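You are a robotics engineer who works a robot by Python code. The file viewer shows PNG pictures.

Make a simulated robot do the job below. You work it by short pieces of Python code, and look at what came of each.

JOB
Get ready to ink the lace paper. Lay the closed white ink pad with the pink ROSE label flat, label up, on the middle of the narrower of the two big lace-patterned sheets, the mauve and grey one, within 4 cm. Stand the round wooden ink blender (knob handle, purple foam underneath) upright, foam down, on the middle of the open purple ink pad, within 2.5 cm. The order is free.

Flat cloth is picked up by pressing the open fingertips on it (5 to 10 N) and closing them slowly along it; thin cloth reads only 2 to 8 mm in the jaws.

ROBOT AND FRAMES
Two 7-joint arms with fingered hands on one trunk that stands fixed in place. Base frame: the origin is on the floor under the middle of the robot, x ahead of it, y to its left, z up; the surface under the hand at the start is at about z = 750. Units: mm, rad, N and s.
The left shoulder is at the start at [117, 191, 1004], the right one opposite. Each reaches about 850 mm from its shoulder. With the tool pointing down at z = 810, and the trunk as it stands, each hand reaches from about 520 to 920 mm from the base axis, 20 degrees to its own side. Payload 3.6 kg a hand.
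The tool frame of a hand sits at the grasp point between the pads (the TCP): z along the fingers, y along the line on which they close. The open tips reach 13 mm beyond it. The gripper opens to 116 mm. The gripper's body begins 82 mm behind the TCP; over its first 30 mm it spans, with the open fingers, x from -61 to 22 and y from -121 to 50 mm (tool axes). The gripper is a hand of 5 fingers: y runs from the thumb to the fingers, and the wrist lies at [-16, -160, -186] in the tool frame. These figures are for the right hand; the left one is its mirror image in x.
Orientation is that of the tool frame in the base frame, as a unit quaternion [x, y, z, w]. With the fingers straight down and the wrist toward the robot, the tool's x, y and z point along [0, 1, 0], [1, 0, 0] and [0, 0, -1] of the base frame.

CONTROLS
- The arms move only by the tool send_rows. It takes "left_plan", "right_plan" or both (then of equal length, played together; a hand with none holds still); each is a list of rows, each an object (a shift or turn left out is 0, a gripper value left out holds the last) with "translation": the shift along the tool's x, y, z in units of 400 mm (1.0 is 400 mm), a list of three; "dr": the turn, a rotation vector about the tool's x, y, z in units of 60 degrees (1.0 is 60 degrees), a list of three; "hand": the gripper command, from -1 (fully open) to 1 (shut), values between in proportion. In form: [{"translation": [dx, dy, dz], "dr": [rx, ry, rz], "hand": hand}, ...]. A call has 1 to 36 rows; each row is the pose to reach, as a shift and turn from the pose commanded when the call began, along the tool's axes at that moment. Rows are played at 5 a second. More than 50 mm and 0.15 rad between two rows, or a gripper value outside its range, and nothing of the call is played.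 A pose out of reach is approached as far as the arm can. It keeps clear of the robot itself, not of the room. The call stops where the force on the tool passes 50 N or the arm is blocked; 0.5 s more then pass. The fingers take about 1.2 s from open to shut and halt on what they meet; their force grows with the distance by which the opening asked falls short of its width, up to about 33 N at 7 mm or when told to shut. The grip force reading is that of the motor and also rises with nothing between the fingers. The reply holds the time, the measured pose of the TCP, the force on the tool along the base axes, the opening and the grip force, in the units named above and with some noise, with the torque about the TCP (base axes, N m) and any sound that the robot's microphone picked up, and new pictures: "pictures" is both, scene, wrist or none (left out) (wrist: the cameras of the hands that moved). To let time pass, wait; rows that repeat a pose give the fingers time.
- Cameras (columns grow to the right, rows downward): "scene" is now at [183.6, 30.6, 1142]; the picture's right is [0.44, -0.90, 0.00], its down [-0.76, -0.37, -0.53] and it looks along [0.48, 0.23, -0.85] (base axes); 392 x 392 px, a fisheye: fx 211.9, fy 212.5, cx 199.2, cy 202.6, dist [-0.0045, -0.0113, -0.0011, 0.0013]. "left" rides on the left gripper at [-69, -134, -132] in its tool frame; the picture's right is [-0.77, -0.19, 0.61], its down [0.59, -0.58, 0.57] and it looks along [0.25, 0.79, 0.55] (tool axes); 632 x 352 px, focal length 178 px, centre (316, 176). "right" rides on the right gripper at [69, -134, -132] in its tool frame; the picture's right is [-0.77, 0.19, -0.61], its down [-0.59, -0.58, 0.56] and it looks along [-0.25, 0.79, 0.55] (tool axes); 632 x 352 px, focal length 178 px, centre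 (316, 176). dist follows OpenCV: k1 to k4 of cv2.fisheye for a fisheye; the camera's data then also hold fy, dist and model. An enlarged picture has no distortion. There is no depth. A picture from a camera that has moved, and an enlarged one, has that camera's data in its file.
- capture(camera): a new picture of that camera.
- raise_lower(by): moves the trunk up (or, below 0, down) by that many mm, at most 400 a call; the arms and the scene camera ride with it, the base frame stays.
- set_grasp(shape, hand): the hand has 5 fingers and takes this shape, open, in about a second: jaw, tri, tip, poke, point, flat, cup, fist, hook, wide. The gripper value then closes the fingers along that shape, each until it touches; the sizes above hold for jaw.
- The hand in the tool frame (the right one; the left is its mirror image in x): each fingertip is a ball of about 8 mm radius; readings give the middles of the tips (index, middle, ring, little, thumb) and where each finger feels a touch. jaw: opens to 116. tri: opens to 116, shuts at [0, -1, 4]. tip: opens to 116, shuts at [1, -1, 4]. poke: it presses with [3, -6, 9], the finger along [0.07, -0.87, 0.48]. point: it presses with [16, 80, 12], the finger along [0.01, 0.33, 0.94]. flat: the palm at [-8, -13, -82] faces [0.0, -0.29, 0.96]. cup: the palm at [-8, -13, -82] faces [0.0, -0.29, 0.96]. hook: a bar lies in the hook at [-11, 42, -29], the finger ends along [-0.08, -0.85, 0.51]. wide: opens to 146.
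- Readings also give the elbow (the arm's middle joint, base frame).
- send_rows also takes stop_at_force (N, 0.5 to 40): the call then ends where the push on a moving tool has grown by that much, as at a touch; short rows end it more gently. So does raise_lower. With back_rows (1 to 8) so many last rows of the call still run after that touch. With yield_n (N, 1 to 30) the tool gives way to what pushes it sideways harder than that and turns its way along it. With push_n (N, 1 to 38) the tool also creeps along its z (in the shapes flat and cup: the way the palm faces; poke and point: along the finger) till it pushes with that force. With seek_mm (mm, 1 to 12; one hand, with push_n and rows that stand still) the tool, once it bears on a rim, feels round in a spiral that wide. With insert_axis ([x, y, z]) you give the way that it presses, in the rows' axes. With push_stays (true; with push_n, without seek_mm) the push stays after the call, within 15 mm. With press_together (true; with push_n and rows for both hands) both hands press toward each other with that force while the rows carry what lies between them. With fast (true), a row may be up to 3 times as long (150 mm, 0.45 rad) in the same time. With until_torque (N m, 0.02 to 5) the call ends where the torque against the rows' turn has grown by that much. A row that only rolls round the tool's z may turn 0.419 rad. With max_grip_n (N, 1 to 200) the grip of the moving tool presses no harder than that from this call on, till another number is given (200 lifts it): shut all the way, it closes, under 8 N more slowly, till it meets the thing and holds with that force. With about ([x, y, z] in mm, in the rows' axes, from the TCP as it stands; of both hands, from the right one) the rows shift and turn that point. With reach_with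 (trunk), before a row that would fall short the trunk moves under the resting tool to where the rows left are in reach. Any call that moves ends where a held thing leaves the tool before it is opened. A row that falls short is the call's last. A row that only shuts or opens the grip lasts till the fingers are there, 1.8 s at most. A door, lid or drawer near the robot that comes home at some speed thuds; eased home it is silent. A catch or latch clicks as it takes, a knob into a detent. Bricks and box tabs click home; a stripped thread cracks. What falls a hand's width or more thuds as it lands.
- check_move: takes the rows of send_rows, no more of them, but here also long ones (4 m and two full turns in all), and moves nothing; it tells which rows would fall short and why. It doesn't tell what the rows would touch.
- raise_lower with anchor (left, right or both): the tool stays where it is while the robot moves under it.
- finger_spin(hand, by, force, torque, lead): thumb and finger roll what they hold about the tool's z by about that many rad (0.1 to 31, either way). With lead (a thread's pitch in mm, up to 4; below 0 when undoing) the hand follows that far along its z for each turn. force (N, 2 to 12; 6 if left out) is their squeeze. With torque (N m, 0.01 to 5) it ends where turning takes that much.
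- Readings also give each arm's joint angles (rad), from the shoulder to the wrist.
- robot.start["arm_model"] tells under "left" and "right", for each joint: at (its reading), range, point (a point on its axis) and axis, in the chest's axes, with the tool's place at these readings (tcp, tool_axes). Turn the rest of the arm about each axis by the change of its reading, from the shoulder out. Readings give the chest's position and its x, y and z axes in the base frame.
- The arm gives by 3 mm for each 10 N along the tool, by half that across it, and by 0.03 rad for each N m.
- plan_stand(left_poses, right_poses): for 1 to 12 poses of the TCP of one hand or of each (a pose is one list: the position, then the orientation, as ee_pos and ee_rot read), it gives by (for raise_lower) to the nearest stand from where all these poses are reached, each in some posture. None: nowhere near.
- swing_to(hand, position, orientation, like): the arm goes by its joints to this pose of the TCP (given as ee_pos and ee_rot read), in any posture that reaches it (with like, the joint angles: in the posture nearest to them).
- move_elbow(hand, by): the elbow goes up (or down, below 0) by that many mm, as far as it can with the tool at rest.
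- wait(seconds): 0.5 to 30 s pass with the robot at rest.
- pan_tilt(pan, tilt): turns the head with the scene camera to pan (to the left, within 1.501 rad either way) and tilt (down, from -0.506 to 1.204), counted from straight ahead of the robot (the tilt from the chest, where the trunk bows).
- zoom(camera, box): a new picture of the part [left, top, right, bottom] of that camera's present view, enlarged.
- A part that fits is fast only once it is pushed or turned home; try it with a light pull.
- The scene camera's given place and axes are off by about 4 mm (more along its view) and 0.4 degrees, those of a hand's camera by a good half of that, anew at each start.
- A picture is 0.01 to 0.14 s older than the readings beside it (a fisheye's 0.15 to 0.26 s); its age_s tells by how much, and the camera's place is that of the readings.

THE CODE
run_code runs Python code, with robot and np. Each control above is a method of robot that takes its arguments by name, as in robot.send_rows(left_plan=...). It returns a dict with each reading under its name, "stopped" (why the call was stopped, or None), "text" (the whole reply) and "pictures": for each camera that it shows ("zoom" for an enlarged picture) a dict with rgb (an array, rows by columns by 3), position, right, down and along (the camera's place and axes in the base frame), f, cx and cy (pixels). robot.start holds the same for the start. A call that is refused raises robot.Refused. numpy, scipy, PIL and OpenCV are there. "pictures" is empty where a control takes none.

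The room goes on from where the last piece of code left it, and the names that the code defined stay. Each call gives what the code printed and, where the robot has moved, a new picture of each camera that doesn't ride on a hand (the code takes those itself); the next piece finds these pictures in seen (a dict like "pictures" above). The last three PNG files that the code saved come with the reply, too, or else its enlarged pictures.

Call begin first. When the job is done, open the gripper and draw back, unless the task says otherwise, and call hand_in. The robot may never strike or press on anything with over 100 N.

Request:
begin()

```text
The code runs in /workdir/runs/start0.
clock: 0.0
left_ee_pos: [519.9, 296.1, 964.7]
left_ee_rot: [0.708, 0.706, 0.0, 0.0]
left_wrist_force: [0.4, 0.4, 0.3]
left_wrist_torque: [0.03, -0.02, -0.02]
left_width: 115.9
left_grip_force: 0.1
left_shape: jaw
left_fingertips: [[-9.7, 66.1, 5.1], [10.3, 65.2, 5.0], [28.7, 66.2, -0.2], [43.9, 66.2, -20.0], [0.0, -67.0, 4.3]]
left_joint angles: [0.822, 1.107, 0.384, 2.264, 1.098, -1.943, 0.613]
left_elbow: [266.1, 450.0, 909.5]
right_ee_pos: [600.5, -114.6, 942.6]
right_ee_rot: [0.707, 0.707, 0.0, 0.0]
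right_wrist_force: [-0.8, 0.1, 0.7]
right_wrist_torque: [0.0, 0.01, -0.03]
right_width: 115.9
right_grip_force: 0.0
right_shape: jaw
right_fingertips: [[9.6, 65.8, 5.4], [-10.6, 66.1, 5.0], [-28.1, 66.2, -0.9], [-44.2, 65.7, -20.7], [-0.4, -67.1, 4.0]]
right_joint angles: [1.286, 0.754, -0.298, 2.128, 0.677, -2.007, 0.876]
right_elbow: [391.1, -326.3, 920.9]
trunk travel left (down, up): [-200.0, 562.0]
chest position: [83.2, 0.4, 1007.3]
chest axes: [[0.9619, -0.0003, -0.2733], [0.0002, 1.0, -0.0003], [0.2733, 0.0002, 0.9619]]
head pan, tilt: [0.45, 1.009]
at 0 s; pictures: scene
```

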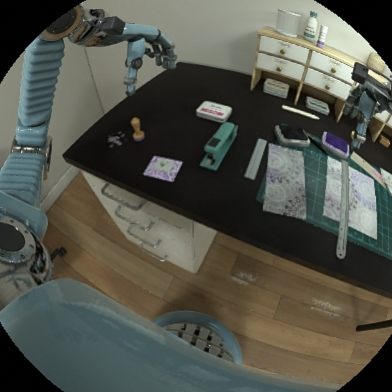

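```python
from PIL import Image
import cv2, os
print(robot.start.keys())
print(robot.start['text'] if 'text' in robot.start else '')
def save(p,name,scale=1):
    im=Image.fromarray(p['rgb'])
    if scale!=1: im=im.resize((int(im.width*scale),int(im.height*scale)),Image.LANCZOS)
    im.save(name)
def info(p):
    return {k:(np.round(v,4).tolist() if k!='rgb' and not isinstance(v,str) else (v if k!='rgb' else v.shape)) for k,v in p.items()}
z1=robot.zoom(camera='scene',box=[90,80,250,240])['pictures']['zoom']; print(info(z1))
z2=robot.zoom(camera='scene',box=[240,100,392,252])['pictures']['zoom']; print(info(z2))
save(z1,'z1.png');save(z2,'z2.png')
l=robot.capture(camera='left')['pictures']['left']; r=robot.capture(camera='right')['pictures']['right']
print(info(l));print(info(r))
Image.fromarray(np.vstack([l['rgb'],r['rgb']])).resize((1264,1408),Image.LANCZOS).save('w.png')
```

```text
dict_keys(['stopped', 'text', 'clock', 'left_ee_pos', 'left_ee_rot', 'left_wrist_force', 'left_wrist_torque', 'left_width', 'left_grip_force', 'left_shape', 'left_fingertips', 'left_joint angles', 'left_elbow', 'right_ee_pos', 'right_ee_rot', 'right_wrist_force', 'right_wrist_torque', 'right_width', 'right_grip_force', 'right_shape', 'right_fingertips', 'right_joint angles', 'right_elbow', 'trunk travel left (down, up)', 'chest position', 'chest axes', 'head pan, tilt', 'pictures', 'arm_model'])
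clock: 0.0
left_ee_pos: [519.9, 296.1, 964.7]
left_ee_rot: [0.708, 0.706, 0.0, 0.0]
left_wrist_force: [0.4, 0.4, 0.3]
left_wrist_torque: [0.03, -0.02, -0.02]
left_width: 115.9
left_grip_force: 0.1
left_shape: jaw
left_fingertips: [[-9.7, 66.1, 5.1], [10.3, 65.2, 5.0], [28.7, 66.2, -0.2], [43.9, 66.2, -20.0], [0.0, -67.0, 4.3]]
left_joint angles: [0.822, 1.107, 0.384, 2.264, 1.098, -1.943, 0.613]
left_elbow: [266.1, 450.0, 909.5]
right_ee_pos: [600.5, -114.6, 942.6]
right_ee_rot: [0.707, 0.707, 0.0, 0.0]
right_wrist_force: [-0.8, 0.1, 0.7]
right_wrist_torque: [0.0, 0.01, -0.03]
right_width: 115.9
right_grip_force: 0.0
right_shape: jaw
right_fingertips: [[9.6, 65.8, 5.4], [-10.6, 66.1, 5.0], [-28.1, 66.2, -0.9], [-44.2, 65.7, -20.7], [-0.4, -67.1, 4.0]]
right_joint angles: [1.286, 0.754, -0.298, 2.128, 0.677, -2.007, 0.876]
right_elbow: [391.1, -326.3, 920.9]
trunk travel left (down, up): [-200.0, 562.0]
chest position: [83.2, 0.4, 1007.3]
chest axes: [[0.9619, -0.0003, -0.2733], [0.0002, 1.0, -0.0003], [0.2733, 0.0002, 0.9619]]
head pan, tilt: [0.45, 1.009]
{'position': [183.6, 30.6, 1142.0], 'right': [0.4353, -0.9003, 0.0], 'down': [-0.7621, -0.3684, -0.5325], 'along': [0.4794, 0.2318, -0.8464], 'f': 418.9, 'cx': 275.3, 'cy': 308.9, 'age_s': 0.186, 'rgb': (392, 392, 3)}
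{'position': [183.6, 30.6, 1142.0], 'right': [0.4353, -0.9003, 0.0], 'down': [-0.7621, -0.3684, -0.5325], 'along': [0.4794, 0.2318, -0.8464], 'f': 292.3, 'cx': -57.4, 'cy': 264.2, 'age_s': 0.186, 'rgb': (392, 392, 3)}
{'position': [385.3, 228.4, 1094.7], 'right': [-0.1869, -0.7702, -0.6099], 'down': [-0.5777, 0.5883, -0.5659], 'along': [0.7946, 0.2466, -0.5549], 'f': 177.8, 'cx': 316.0, 'cy': 176.0, 'age_s': 0.053, 'rgb': (352, 632, 3)}
{'position': [466.4, -46.2, 1073.6], 'right': [0.1889, -0.767, 0.6132], 'down': [-0.5763, -0.5922, -0.5632], 'along': [0.7951, -0.2471, -0.5539], 'f': 177.8, 'cx': 316.0, 'cy': 176.0, 'age_s': 0.035, 'rgb': (352, 632, 3)}
at 0 s; pictures: z1.png, z2.png, w.png
```

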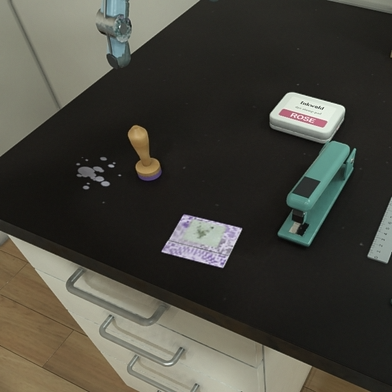

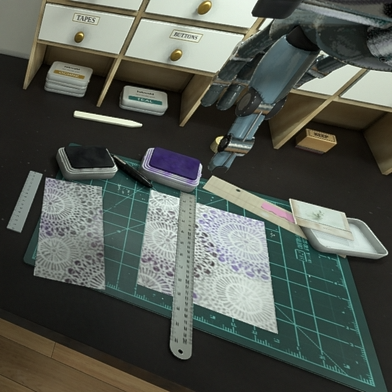

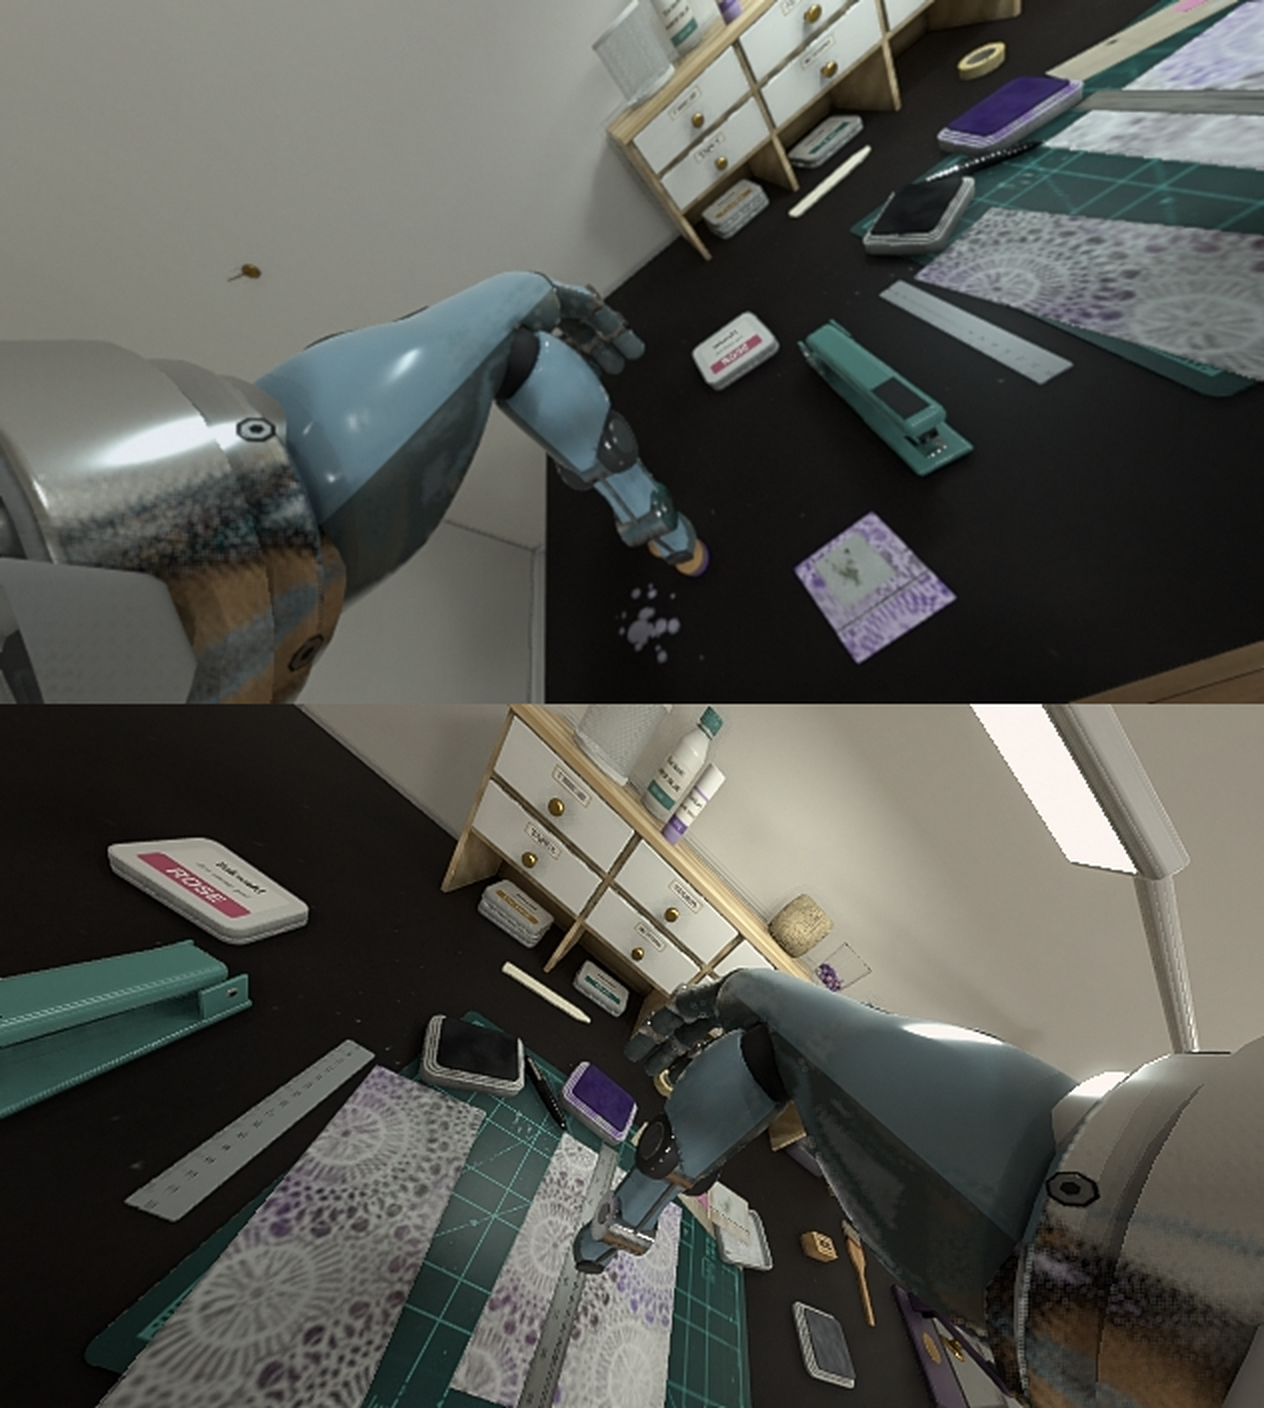

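```python
from scipy.spatial.transform import Rotation as R
def ray(p,u,v):
    if 'dist' in p and p.get('dist') is not None:
        K=np.array([[p['f'],0,p['cx']],[0,p.get('fy',p['f']),p['cy']],[0,0,1.]])
        xy=cv2.fisheye.undistortPoints(np.array([[[u,v]]],float),K,np.array(p['dist'],float))[0,0]
    else:
        xy=[(u-p['cx'])/p['f'],(v-p['cy'])/p.get('fy',p['f'])]
    d=np.array(p['right'])*xy[0]+np.array(p['down'])*xy[1]+np.array(p['along'])
    return np.array(p['position'],float),d/np.linalg.norm(d)
def onz(p,u,v,z=750):
    o,d=ray(p,u,v); return o+d*(z-o[2])/d[2]
def proj(p,X):
    q=np.array(X,float)-np.array(p['position'])
    x,y,z=q@np.array(p['right']),q@np.array(p['down']),q@np.array(p['along'])
    return np.array([p['cx']+p['f']*x/z,p['cy']+p.get('fy',p['f'])*y/z])
def tri(*obs):
    A=np.zeros((3,3));b=np.zeros(3);rs=[]
    for p,u,v in obs:
        o,d=ray(p,u,v);M=np.eye(3)-np.outer(d,d);A+=M;b+=M@o;rs.append((o,M))
    X=np.linalg.solve(A,b)
    return X,[round(float(np.linalg.norm(M@(X-o))),1) for o,M in rs]
def zoom(cam,box): return robot.zoom(camera=cam,box=list(box))['pictures']['zoom']
np.set_printoptions(precision=1,suppress=True)
zb=zoom('scene',[105,97,171,163]); zr=zoom('scene',[182,80,248,146]); zp=zoom('scene',[295,110,361,176]); zs=zoom('scene',[240,130,340,230])
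for z in (zb,zr,zp,zs): print(info(z))
def grid(ps,name,s=2,cols=2):
    ims=[np.array(Image.fromarray(p['rgb']).resize((p['rgb'].shape[1]*s,p['rgb'].shape[0]*s),Image.LANCZOS)) for p in ps]
    rows=[np.hstack(ims[i:i+cols]) for i in range(0,len(ims),cols)]
    Image.fromarray(np.vstack(rows)).save(name)
save(zb,'a.png',2);save(zr,'b.png',2);grid([zp,zs],'c.png')
```

```text
{'position': [183.6, 30.6, 1142.0], 'right': [0.4353, -0.9003, 0.0], 'down': [-0.7621, -0.3684, -0.5325], 'along': [0.4794, 0.2318, -0.8464], 'f': 979.4, 'cx': 520.6, 'cy': 577.4, 'age_s': 0.186, 'rgb': (392, 392, 3)}
{'position': [183.6, 30.6, 1142.0], 'right': [0.4353, -0.9003, 0.0], 'down': [-0.7621, -0.3684, -0.5325], 'along': [0.4794, 0.2318, -0.8464], 'f': 994.9, 'cx': 109.0, 'cy': 664.1, 'age_s': 0.186, 'rgb': (392, 392, 3)}
{'position': [183.6, 30.6, 1142.0], 'right': [0.4353, -0.9003, 0.0], 'down': [-0.7621, -0.3684, -0.5325], 'along': [0.4794, 0.2318, -0.8464], 'f': 676.1, 'cx': -331.1, 'cy': 447.9, 'age_s': 0.186, 'rgb': (392, 392, 3)}
{'position': [183.6, 30.6, 1142.0], 'right': [0.4353, -0.9003, 0.0], 'down': [-0.7621, -0.3684, -0.5325], 'along': [0.4794, 0.2318, -0.8464], 'f': 616.5, 'cx': -120.9, 'cy': 280.2, 'age_s': 0.186, 'rgb': (392, 392, 3)}
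at 0 s; pictures: a.png, b.png, c.png
```

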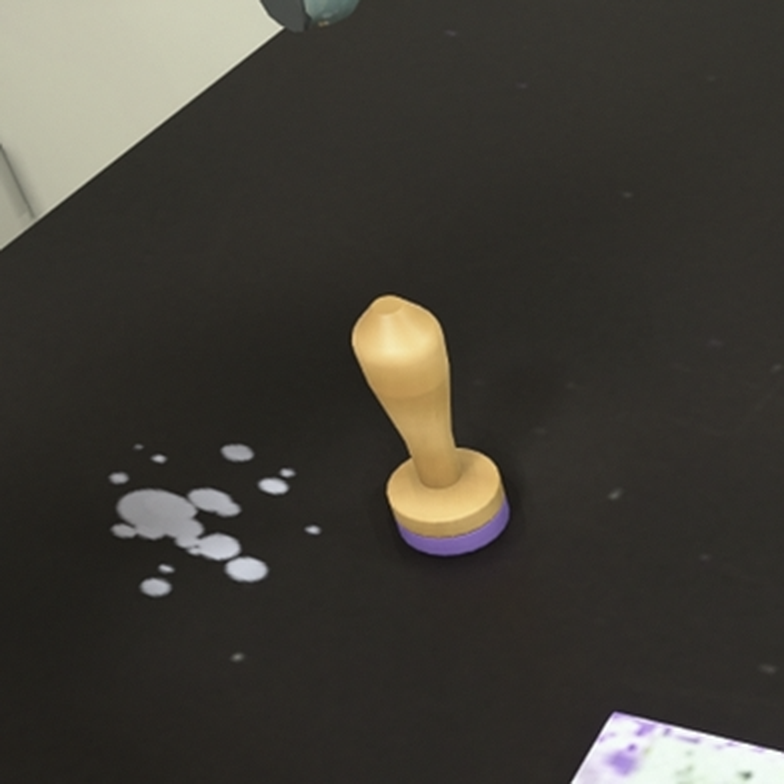

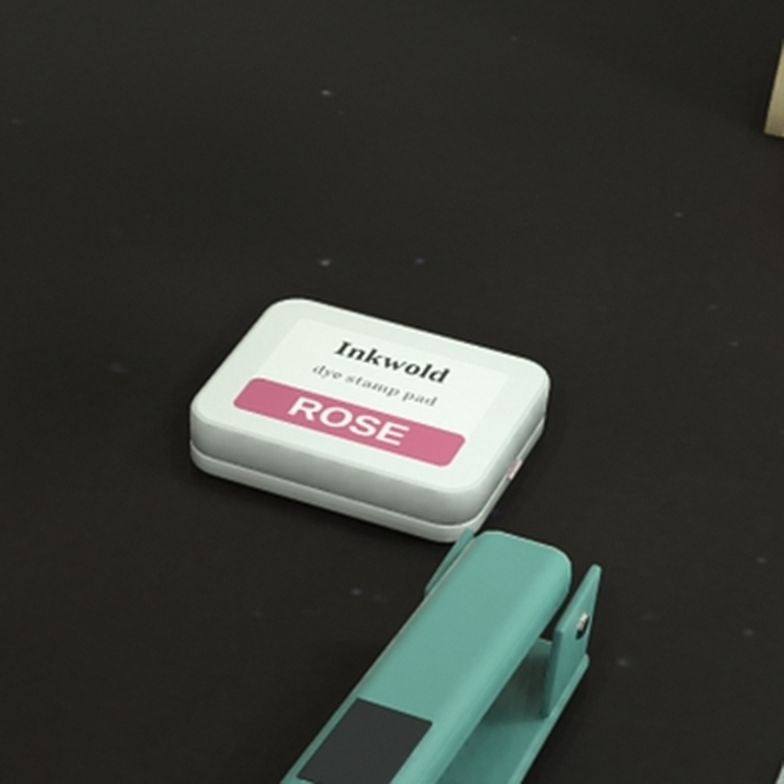

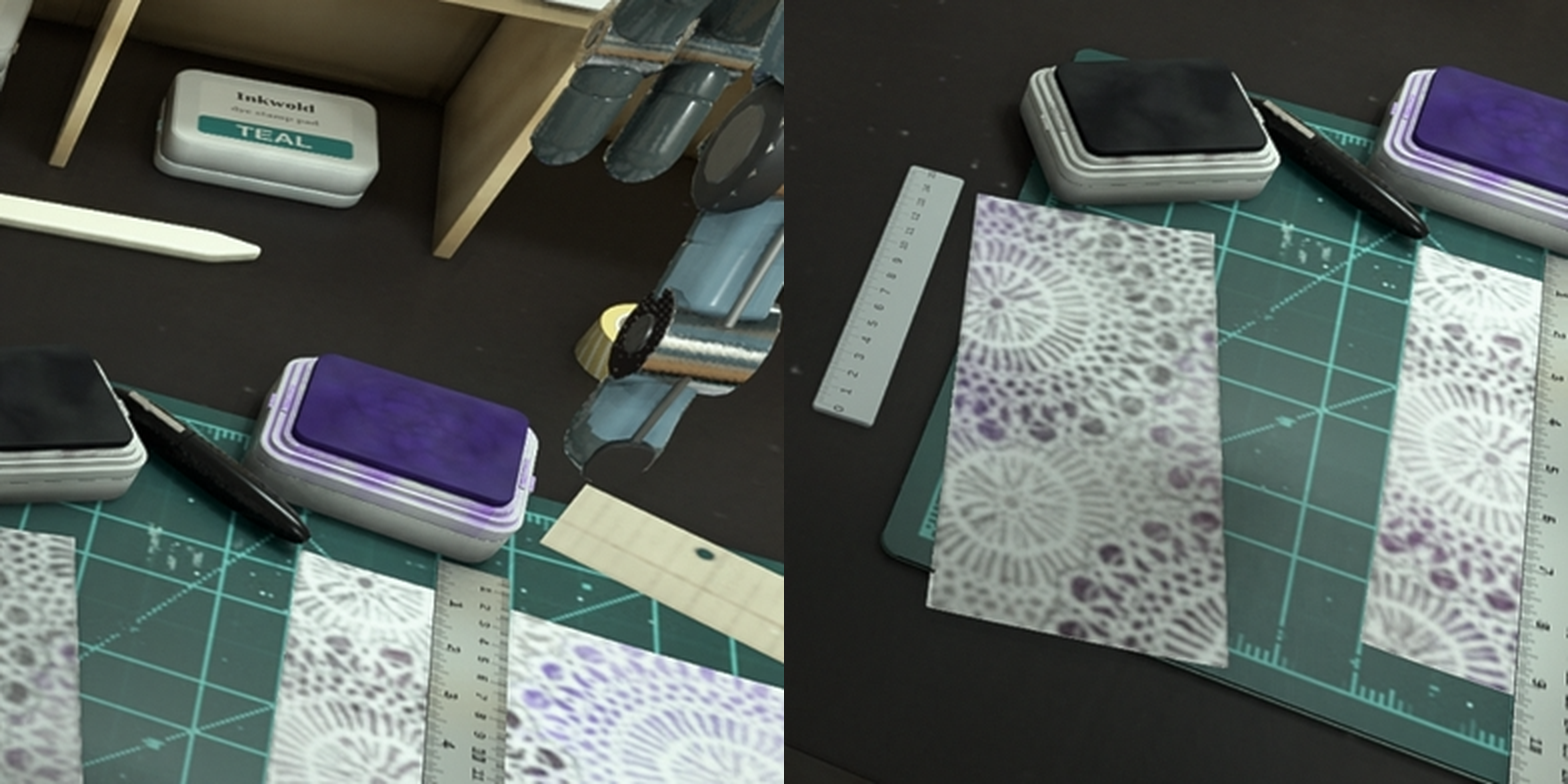

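```python
print('sheet');S=[onz(zs,(u-784)/2,v/2,752) for u,v in [(977,195),(1214,234),(1228,667),(927,606)]]
print(np.array(S),np.mean(S,0))
print('blender base',onz(zb,454/2,516/2,750))
for h in (810,820,830,840): print(h,onz(zb,389/2,305/2,h))
print('rose top',[onz(zr,u/2,v/2,770) for u,v in [(282,292),(563,363),(473,502),(180,421)]])
print('purple',[onz(zp,u/2,v/2,772) for u,v in [(320,351),(533,410),(508,505),(289,439)]])
# triangulate
print('sheet corner',tri((zs,(977-784)/2,195/2),(l,915/2,277/2),(r,378/2,(1066-704)/2)))
print('sheet corner',tri((zs,(1214-784)/2,234/2),(l,988/2,208/2),(r,486/2,(1111-704)/2)))
print('ROSE',tri((zr,350/2,421/2),(l,736/2,361/2),(r,196/2,(885-704)/2)))
print('purple',tri((zp,412/2,427/2),(l,1012/2,109/2),(r,603/2,(1098-704)/2)))
zl1=zoom('left',[320,130,430,220]); zl2=zoom('left',[450,15,560,105]); zr1=zoom('right',[40,40,170,140]); zr2=zoom('right',[260,160,350,240])
for z,n in zip((zl1,zl2,zr1,zr2),'abcd'): print(info(z))
def mont(ps,name,s=2):
    W=max(p['rgb'].shape[1] for p in ps)*s;H=max(p['rgb'].shape[0] for p in ps)*s
    im=Image.new('RGB',(W*min(2,len(ps)),H*((len(ps)+1)//2)))
    for i,p in enumerate(ps):
        a=Image.fromarray(p['rgb']);im.paste(a.resize((int(a.width*s),int(a.height*s)),Image.LANCZOS),((i%2)*W,(i//2)*H))
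    im.save(name);print('cell',W,H)
mont([zl1,zl2,zr1,zr2],'a.png',1)
```

```text
sheet
[[ 670.    43.9  752. ]
 [ 691.3  -58.5  752. ]
 [ 470.1 -100.9  752. ]
 [ 448.     2.3  752. ]] [569.8 -28.3 752. ]
blender base [531.7 392.9 750. ]
810 [542.4 403.6 810. ]
820 [531.6 392.4 820. ]
830 [520.8 381.1 830. ]
840 [510.  369.9 840. ]
rose top [array([765.5, 288.6, 770. ]), array([768.4, 191.5, 770. ]), array([690.2, 190.9, 770. ]), array([688.1, 287.6, 770. ])]
purple [array([ 829.3, -129.7,  772. ]), array([ 826.3, -213.2,  772. ]), array([ 758.7, -204.9,  772. ]), array([ 762.6, -123.2,  772. ])]
sheet corner (array([673. ,  44.6, 749.8]), [0.6, 0.2, 0.6])
sheet corner (array([698.3, -56.9, 745.8]), [3.0, 1.2, 2.1])
ROSE (array([713.3, 243.3, 765. ]), [3.2, 5.9, 3.0])
purple (array([ 782.1, -162. ,  773.5]), [5.4, 6.0, 3.0])
{'position': [385.3, 228.4, 1094.7], 'right': [-0.1869, -0.7702, -0.6099], 'down': [-0.5777, 0.5883, -0.5659], 'along': [0.7946, 0.2466, -0.5549], 'f': 695.3, 'cx': 85.2, 'cy': 179.9, 'age_s': 0.053, 'rgb': (352, 632, 3)}
{'position': [385.3, 228.4, 1094.7], 'right': [-0.1869, -0.7702, -0.6099], 'down': [-0.5777, 0.5883, -0.5659], 'along': [0.7946, 0.2466, -0.5549], 'f': 695.3, 'cx': -423.2, 'cy': 629.7, 'age_s': 0.053, 'rgb': (352, 632, 3)}
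{'position': [466.4, -46.2, 1073.6], 'right': [0.1889, -0.767, 0.6132], 'down': [-0.5763, -0.5922, -0.5632], 'along': [0.7951, -0.2471, -0.5539], 'f': 625.8, 'cx': 1058.7, 'cy': 478.7, 'age_s': 0.035, 'rgb': (352, 632, 3)}
{'position': [466.4, -46.2, 1073.6], 'right': [0.1889, -0.767, 0.6132], 'down': [-0.5763, -0.5922, -0.5632], 'along': [0.7951, -0.2471, -0.5539], 'f': 782.3, 'cx': 364.4, 'cy': 70.4, 'age_s': 0.035, 'rgb': (352, 632, 3)}
cell 632 352
at 0 s; pictures: a.png
```

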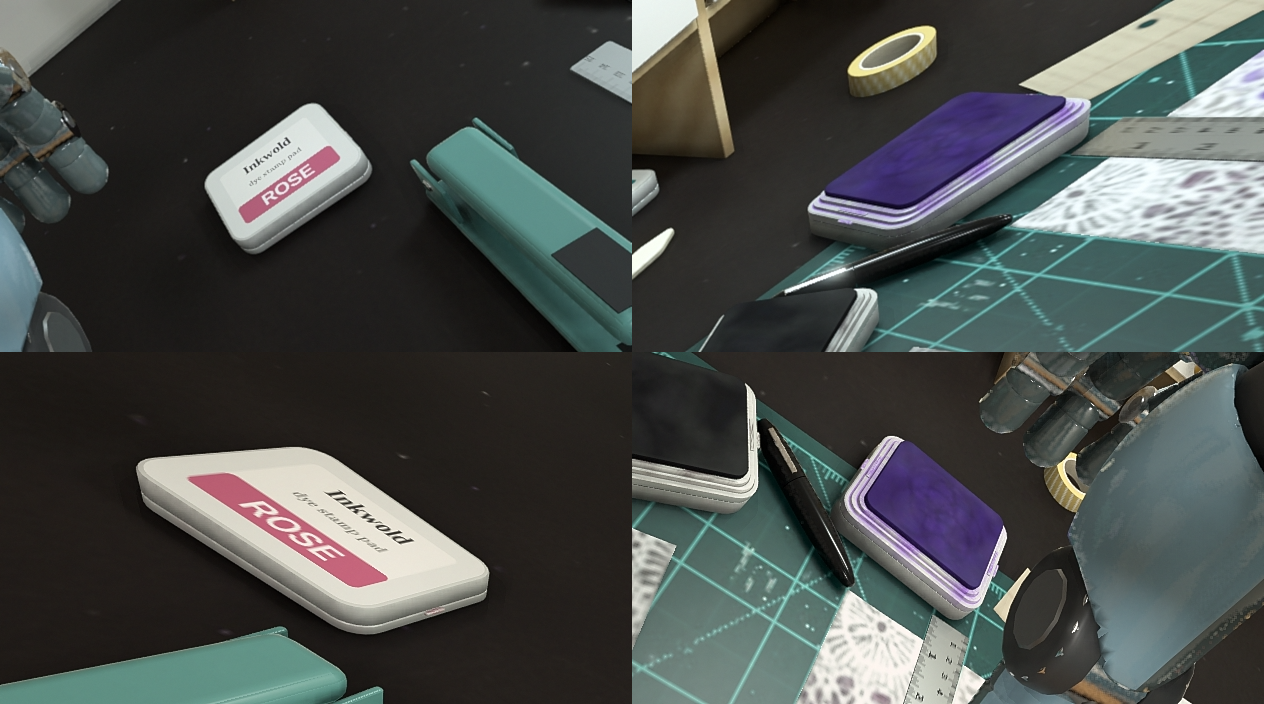

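```python
A=[(244,376),(468,432),(451,469),(229,406)];B=[(237,210),(331,144),(343,158),(247,225)];C=[(229,120),(391,225),(356,237),(184,123)]
for a,b,c in zip(A,B,C): print(tri((zr,a[0]/2,a[1]/2),(zl1,*b),(zr1,*c)))
A=[(320,351),(533,410),(508,505),(289,439)];B=[(189,192),(333,91),(440,97),(260,210)];C=[(273,85),(376,169),(343,240),(230,149)]
P=[]
for a,b,c in zip(A,B,C):
    t=tri((zp,a[0]/2,a[1]/2),(zl2,*b),(zr2,*c));print(t);P.append(t[0])
print(np.mean(P,0))
print(robot.start['arm_model'])
def Rdown(yaw,tilt=0):
    # yaw: direction of tool y in base (deg); tilt about tool x (deg)
    return R.from_euler('z',yaw,degrees=True)*R.from_quat([2**-.5,2**-.5,0,0])*R.from_euler('x',tilt,degrees=True)
def pose(p,Rr): return list(map(float,p))+Rr.as_quat().tolist()
for name,p in [('blender',[532,393,805]),('purple',[792,-166,830]),('rose',[725,240,765]),('sheet',[570,-28,767])]:
  for yaw in (30,0,-30,-45,-60,-90):
    o=robot.plan_stand(left_poses=[pose(p,Rdown(yaw))])
    print(name,yaw,o['text'][:200].replace('\n',' '))
```

```text
(array([719.9, 277.8, 768.9]), [2.7, 2.0, 1.7])
(array([720.2, 204.2, 770.4]), [0.8, 2.2, 1.7])
(array([704.8, 203.9, 768.3]), [0.2, 1.1, 1.3])
(array([703.4, 276.5, 769.5]), [1.4, 1.7, 1.9])
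(array([ 827.2, -127.5,  771.1]), [2.6, 2.9, 1.7])
(array([ 821.7, -210.4,  771.3]), [3.3, 3.4, 1.0])
(array([ 759.4, -203.6,  769.2]), [2.7, 1.4, 1.5])
(array([ 773.9, -123.8,  764. ]), [2.5, 1.6, 2.5])
[ 795.6 -166.3  768.9]
{'left': {'at': [0.82135, 1.10636, 0.3838, 2.26369, 1.09694, -1.94273, 0.61191], 'range': [[-1.15192, 2.96706], [-0.40143, 2.56563], [-2.56563, 2.56563], [0.03491, 2.51327], [-2.86234, 2.86234], [-2.00713, 2.00713], [-3.00197, 3.00197]], 'point': [[19.5, 124.3, 0.0], [34.2, 190.5, 6.1], [81.6, 268.1, -16.0], [204.9, 448.9, -41.4], [225.3, 418.0, 47.9], [227.2, 313.2, 213.3], [276.5, 313.2, 189.1]], 'axis': [[0.0002, -0.9553, -0.2958], [0.6809, -0.2165, 0.6996], [-0.5067, -0.829, 0.2367], [0.7453, -0.5592, -0.3631], [-0.0098, 0.5354, -0.8446], [-0.2532, -0.8184, -0.5158], [-0.8977, 0.0, 0.4406]], 'slides': [False, False, False, False, False, False, False], 'tcp': [432.1, 297.0, 77.8], 'tool_axes': [[0.0001, 1.0, 0.0002], [0.9619, -0.0001, 0.2732], [0.2732, 0.0002, -0.9619]]}, 'right': {'at': [1.28718, 0.75328, -0.29932, 2.12773, 0.67649, -2.00765, 0.87616], 'range': [[-1.15192, 2.96706], [-0.40143, 2.56563], [-2.56563, 2.56563], [0.03491, 2.51327], [-2.86234, 2.86234], [-2.00713, 2.00713], [-3.00197, 3.00197]], 'point': [[19.5, -124.8, -0.1], [38.8, -188.6, 13.8], [119.6, -234.7, 3.4], [319.5, -327.3, 1.5], [335.4, -267.4, 75.7], [311.1, -131.1, 214.1], [360.4, -131.1, 189.9]], 'axis': [[-0.0001, -0.9554, 0.2953], [-0.2794, -0.2835, -0.9174], [0.8631, -0.4927, -0.1106], [-0.3195, -0.7026, 0.6358], [-0.1244, 0.6963, 0.7069], [0.3389, -0.6397, 0.6898], [0.8976, 0.0003, -0.4408]], 'slides': [False, False, False, False, False, False, False], 'tcp': [516.0, -114.8, 78.6], 'tool_axes': [[-0.0005, 1.0, -0.0003], [0.962, 0.0005, 0.2731], [0.2731, -0.0002, -0.962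]]}}
blender 30 by: 0.0
blender 0 by: 0.0
blender -30 by: 0.0
blender -45 by: 0.0
blender -60 by: -100.0
blender -90 by: -100.0
purple 30 by: None
purple 0 by: None
purple -30 by: None
purple -45 by: None
purple -60 by: None
purple -90 by: None
rose 30 by: 0.0
rose 0 by: 0.0
rose -30 by: -100.0
rose -45 by: -200.0
rose -60 by: -200.0
rose -90 by: None
sheet 30 by: 0.0
sheet 0 by: 0.0
sheet -30 by: 0.0
sheet -45 by: 0.0
sheet -60 by: 0.0
sheet -90 by: 0.0
at 0 s; pictures: scene
```

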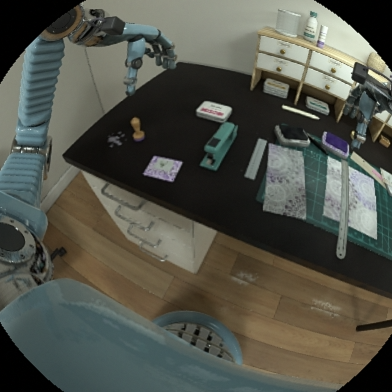

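```python
for name,p in [('blender',[532,393,808]),('blender up',[532,393,900]),('purple',[793,-166,830])]:
  for yaw in (90,70,55,45,30,15,0,-15):
    o=robot.plan_stand(right_poses=[pose(p,Rdown(yaw))])
    print(name,yaw,o['text'][:200].replace('\n',' '))
a=robot.pan_tilt(pan=-0.2,tilt=0.45)['pictures']['scene']; print(info(a)); save(a,'a.png',3)
b=robot.pan_tilt(pan=0.3,tilt=0.75)['pictures']['scene']; save(b,'b.png',3)
```

```text
blender 90 by: None
blender 70 by: 0.0
blender 55 by: None
blender 45 by: None
blender 30 by: None
blender 15 by: None
blender 0 by: None
blender -15 by: None
blender up 90 by: None
blender up 70 by: None
blender up 55 by: None
blender up 45 by: None
blender up 30 by: None
blender up 15 by: None
blender up 0 by: None
blender up -15 by: None
purple 90 by: None
purple 70 by: None
purple 55 by: -200.0
purple 45 by: -200.0
purple 30 by: -200.0
purple 15 by: -100.0
purple 0 by: -100.0
purple -15 by: -100.0
{'position': [211.9, -18.2, 1188.6], 'right': [-0.1987, -0.9801, 0.0003], 'down': [-0.4279, 0.0865, -0.8997], 'along': [0.8817, -0.1789, -0.4366], 'f': 211.9, 'cx': 199.2, 'cy': 202.6, 'fy': 212.5, 'dist': [-0.0045, -0.0113, -0.0011, 0.0013], 'model': 'fisheye', 'age_s': 0.189, 'rgb': (392, 392, 3)}
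at 3 s; pictures: scene, a.png, b.png
```

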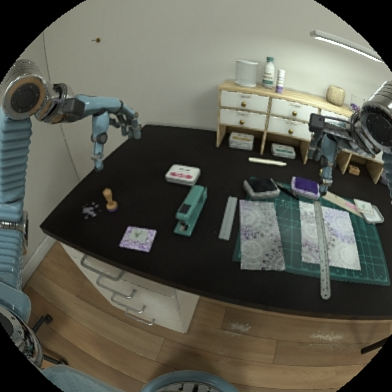

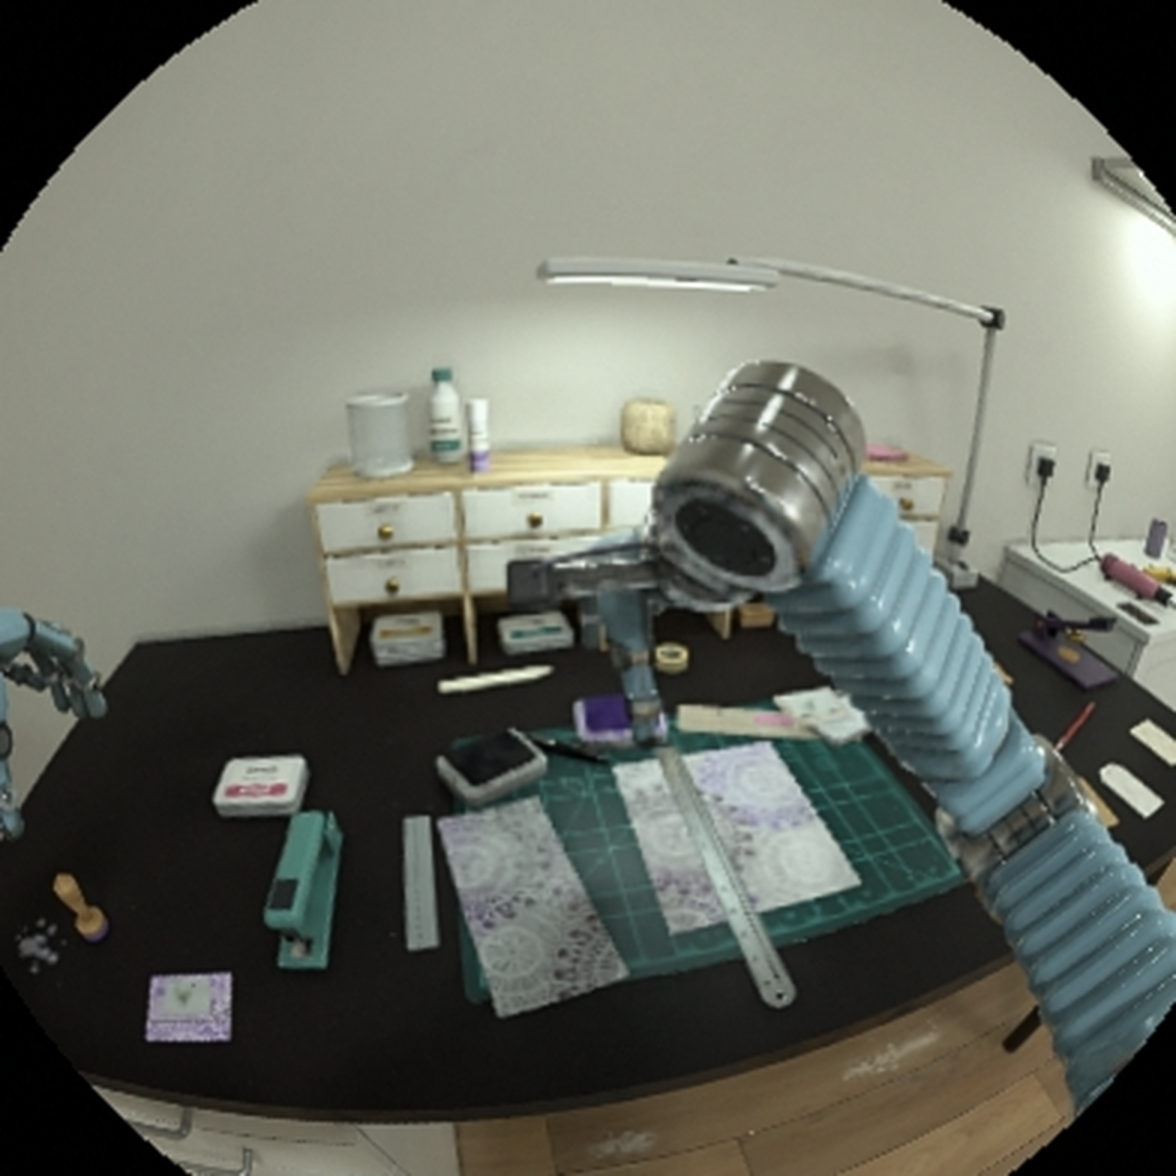

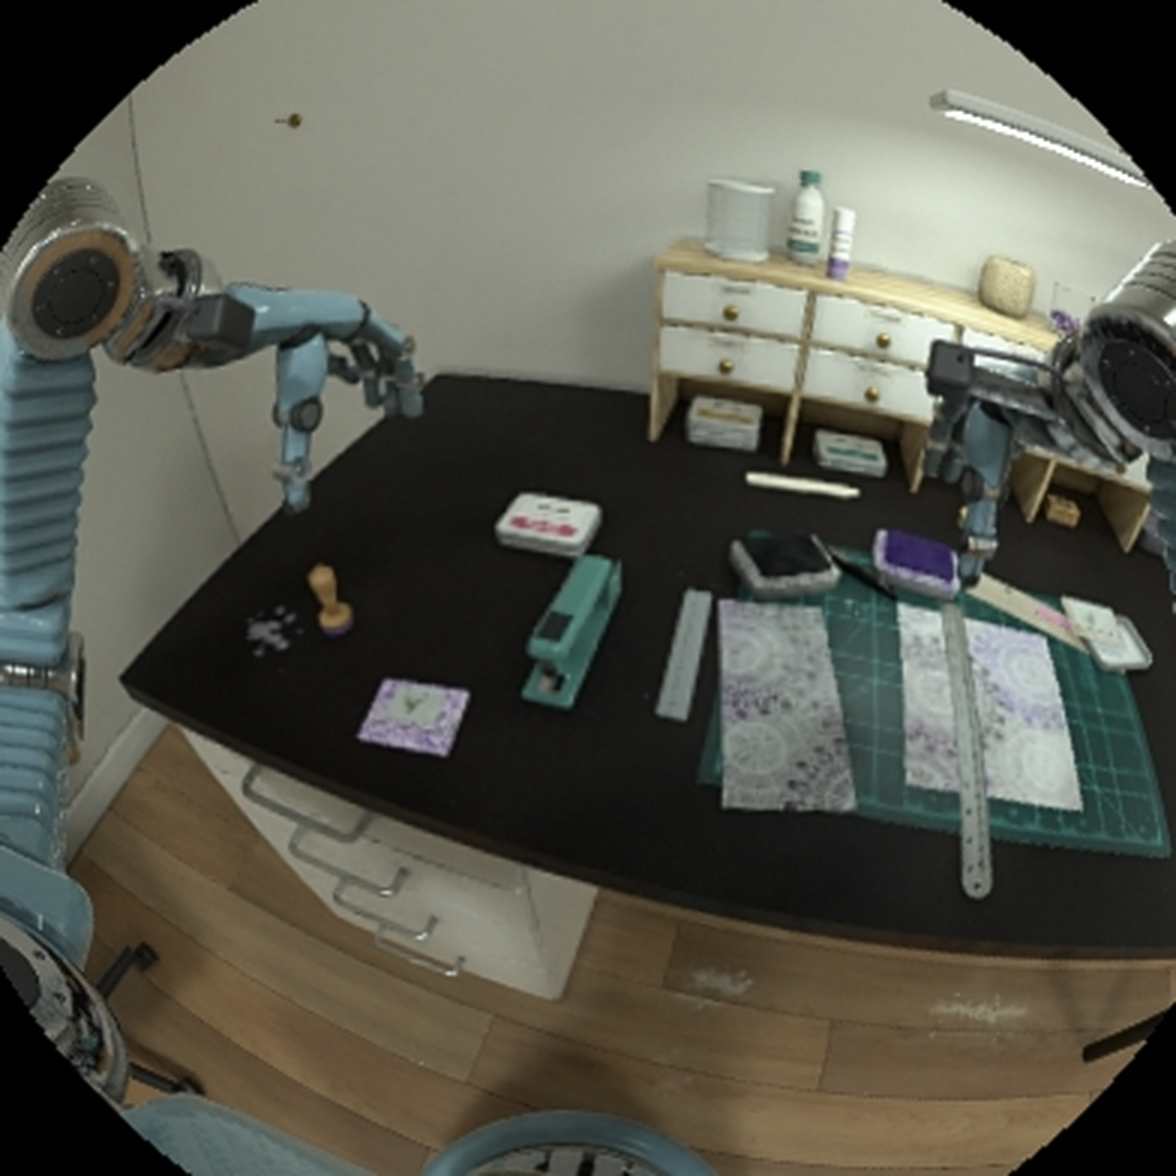

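```python
print('lamp',tri((a,545/3,268/3),(b,938/3,100/3)))
print('lamp r',tri((a,775/3,280/3),(r,1150/2,(868-704)/2)))
print('edge',[onz(b,u/3,v/3) for u,v in [(122,680),(400,810),(800,918),(1100,948)]])
print('stapler base',[onz(b,u/3,v/3) for u,v in [(524,698),(570,708),(621,582)]], 'top',[onz(b,u/3,v/3,795) for u,v in [(580,558),(612,560)]])
print('stapler hinge', tri((zr,598/2,566/2),(zl1,476,119),(zr1,374,688-352)),tri((zr,471/2,530/2),(zl1,413,160),(zr1,277,628-352)))
print('ruler',[onz(b,u/3,v/3) for u,v in [(687,590),(711,592),(686,720),(657,716)]])
print('shelf',[onz(b,u/3,v/3) for u,v in [(654,440),(786,464),(916,490)]])
last=robot.wait(seconds=0.5)
def cur(h): return np.array(last[h+'_ee_pos'],float),R.from_quat(last[h+'_ee_rot'])
def rows_to(h,p,Rr=None,grip=None,step=25,rstep=0.1,hold=0,start=None):
    p0,R0=cur(h) if start is None else start
    p=np.array(p,float)
    if Rr is None: Rr=R0
    d=R0.inv().apply(p-p0); rv=(R0.inv()*Rr).as_rotvec()
    n=int(max(1,np.ceil(np.linalg.norm(d)/step),np.ceil(np.linalg.norm(rv)/rstep)))
    rows=[]
    for i in list(range(1,n+1))+[n]*hold:
        s=i/n
        row={'translation':(d*s/400).tolist(),'dr':(rv*s/(np.pi/3)).tolist()}
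        if grip is not None: row['hand']=float(grip)
        rows.append(row)
    return rows
def show(h):
    p,Rr=cur(h); M=Rr.as_matrix()
    print(h,'pos',p,'yaw %.1f'%np.degrees(np.arctan2(M[1,1],M[0,1])),'z-axis',np.round(M[:,2],3).tolist(),'F',last[h+'_wrist_force'],'T',last[h+'_wrist_torque'],'w',last[h+'_width'],'gf',last[h+'_grip_force'],'elbow',last[h+'_elbow'],'q',last[h+'_joint angles'],'stop',last['stopped'])
def go(h,p,Rr=None,grip=None,step=25,rstep=0.1,hold=0,**kw):
    global last
    last=robot.send_rows(**{h+'_plan':rows_to(h,p,Rr,grip,step,rstep,hold)},**kw)
    show(h); return last
def chk(h,p,Rr=None,**kw):
    o=robot.check_move(**{h+'_plan':rows_to(h,p,Rr,**kw)}); print(o['text'][:600])
chk('right',[560,-300,940],Rdown(0))
chk('left',[728,240,900],Rdown(0))
chk('left',[728,240,765],Rdown(0))
```

```text
lamp (array([ 854.1,  -96.4, 1242.1]), [0.7, 0.7])
lamp r (array([ 831.9, -328.8, 1241.9]), [3.0, 3.0])
edge [array([372.9, 594.9, 750. ]), array([368.6, 231.2, 750. ]), array([370. , -66.3, 750. ]), array([ 370.2, -329.1,  750. ])]
stapler base [array([500.1, 181.4, 750. ]), array([501.8, 141.4, 750. ]), array([666., 144., 750.])] top [array([636.8, 176.4, 795. ]), array([642.7, 147.3, 795. ])]
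stapler hinge (array([653.1, 142. , 788.7]), [1.0, 0.7, 0.6]) (array([652.6, 179. , 789.2]), [0.5, 0.1, 0.4])
ruler [array([673.8,  78.4, 750. ]), array([678.1,  54.9, 750. ]), array([517.2,  47.4, 750. ]), array([514.6,  71.1, 750. ])]
shelf [array([968.6, 180.5, 750. ]), array([966.5,  -2.8, 750. ]), array([ 973.1, -187.9,  750. ])]
every row is in reach
right fingertips at the last pose, as now bent (base frame): [[626.0, -291.0, 935.0], [626.0, -310.0, 935.0], [626.0, -328.0, 940.0], [626.0, -344.0, 960.0], [493.0, -300.0, 936.0]]
every row is in reach
left fingertips at the last pose, as now bent (base frame): [[794.0, 233.0, 895.0], [794.0, 252.0, 895.0], [793.0, 270.0, 900.0], [793.0, 286.0, 920.0], [661.0, 241.0, 896.0]]
every row is in reach
left fingertips at the last pose, as now bent (base frame): [[794.0, 233.0, 760.0], [794.0, 252.0, 760.0], [793.0, 270.0, 765.0], [793.0, 286.0, 785.0], [661.0, 241.0, 761.0]]
at 3 s; pictures: scene
```

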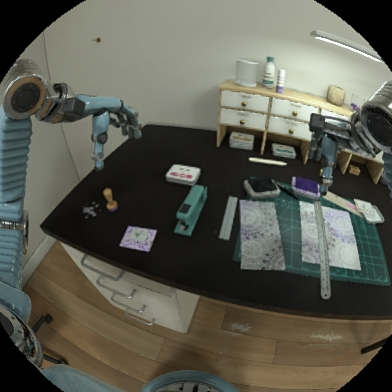

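```python
go('right',[580,-300,940],Rdown(0))
go('left',[727,240,860],Rdown(0),hold=1,pictures='both')
l=last['pictures']['left']; save(l,'a.png',2)
sc=last['pictures']['scene']
z=zoom('scene',[150,130,230,210]); save(z,'b.png',2); print(info(z))
print(last['chest position'])
```

```text
right pos [ 579.7 -301.1  939.3] yaw 0.2 z-axis [-0.001, 0.001, -1.0] F [0.1, -0.2, 0.0] T [-0.04, 0.03, -0.02] w 115.9 gf 0.1 elbow [241.8, -472.8, 957.0] q [0.784, 1.319, 0.099, 2.098, 1.105, -1.543, 0.663] stop None
left pos [726.3 241.6 859.7] yaw -0.0 z-axis [0.003, 0.003, -1.0] F [0.6, 0.0, 0.1] T [0.0, -0.01, -0.02] w 115.9 gf 0.0 elbow [347.4, 382.0, 900.7] q [1.094, 0.899, -0.264, 1.649, 0.693, -1.419, 0.515] stop None
{'position': [201.3, 24.5, 1162.0], 'right': [0.2947, -0.9556, -0.0004], 'down': [-0.6518, -0.2007, -0.7313], 'along': [0.6988, 0.2158, -0.682], 'f': 981.0, 'cx': 241.9, 'cy': 356.3, 'age_s': 0.199, 'rgb': (392, 392, 3)}
[82.6, -0.8, 1009.2]
at 8 s; pictures: scene, a.png, b.png
```

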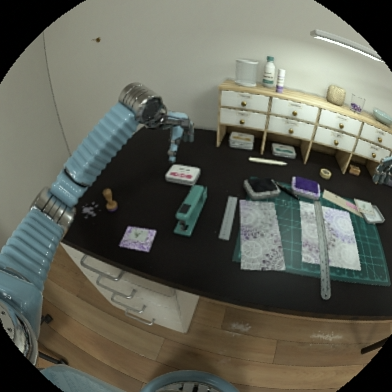

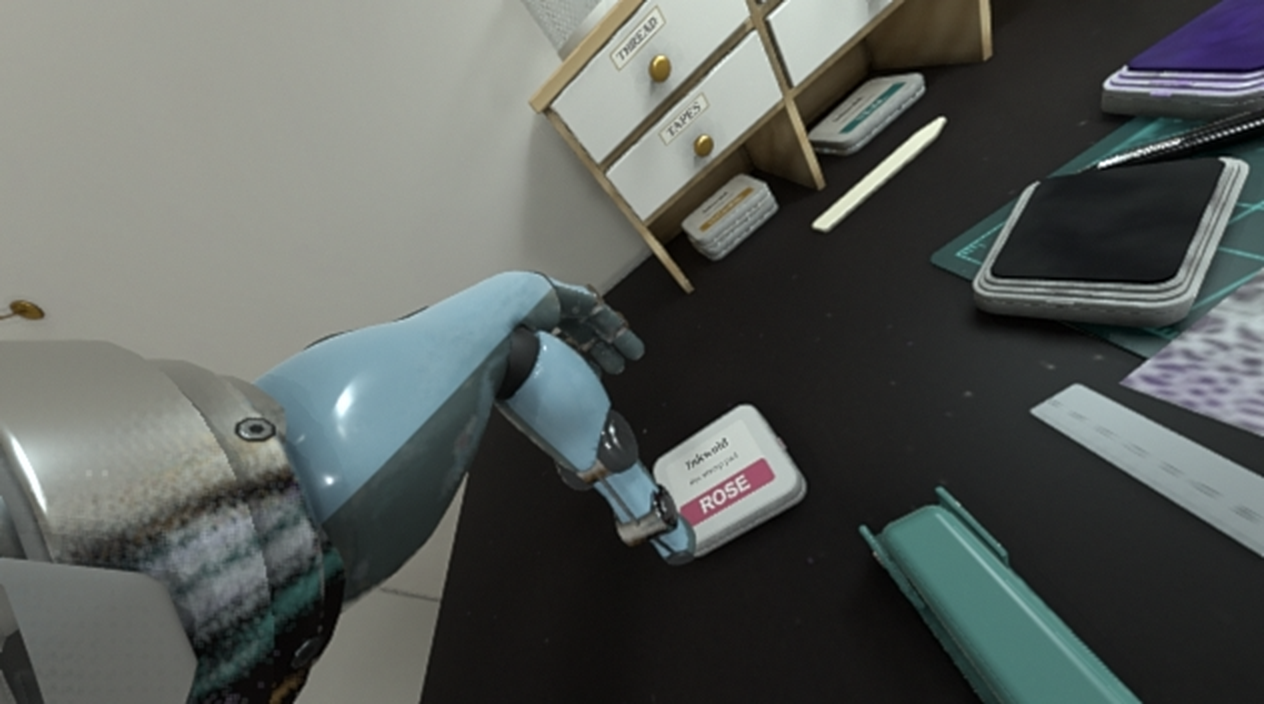

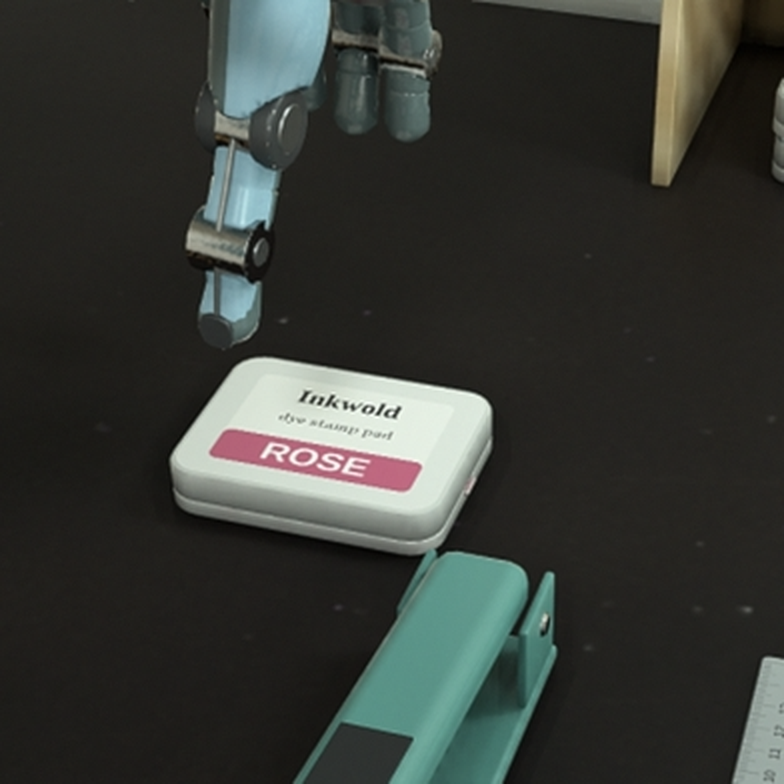

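```python
from PIL import ImageDraw
zl=zoom('left',[310,190,420,290])
def overlay(p,polys,name,s=2):
    im=Image.fromarray(p['rgb']).resize((p['rgb'].shape[1]*s,p['rgb'].shape[0]*s),Image.LANCZOS);d=ImageDraw.Draw(im)
    for poly in polys:
        pts=[tuple((proj(p,X)+0.0)*s) for X in poly]
        if len(pts)==1: d.ellipse([pts[0][0]-3,pts[0][1]-3,pts[0][0]+3,pts[0][1]+3],outline=(255,0,0))
        else: d.line(pts+[pts[0]],fill=(255,0,0),width=1)
    im.save(name)
def rect(c,lx,ly,zz,yaw=0):
    Rm=R.from_euler('z',yaw,degrees=True)
    return [np.array([c[0],c[1],zz])+Rm.apply([sx*lx/2,sy*ly/2,0]) for sx,sy in [(1,1),(1,-1),(-1,-1),(-1,1)]]
def circ(c,rr,zz): return [np.array([c[0]+rr*np.cos(t),c[1]+rr*np.sin(t),zz]) for t in np.linspace(0,2*np.pi,24,endpoint=False)]
pol=[rect([729,240],76,98,769,1),rect([729,240],76,98,750,1)]
overlay(zl,pol,'a.png');overlay(z,pol,'b.png')
```

```text
at 8 s; pictures: a.png, b.png
```

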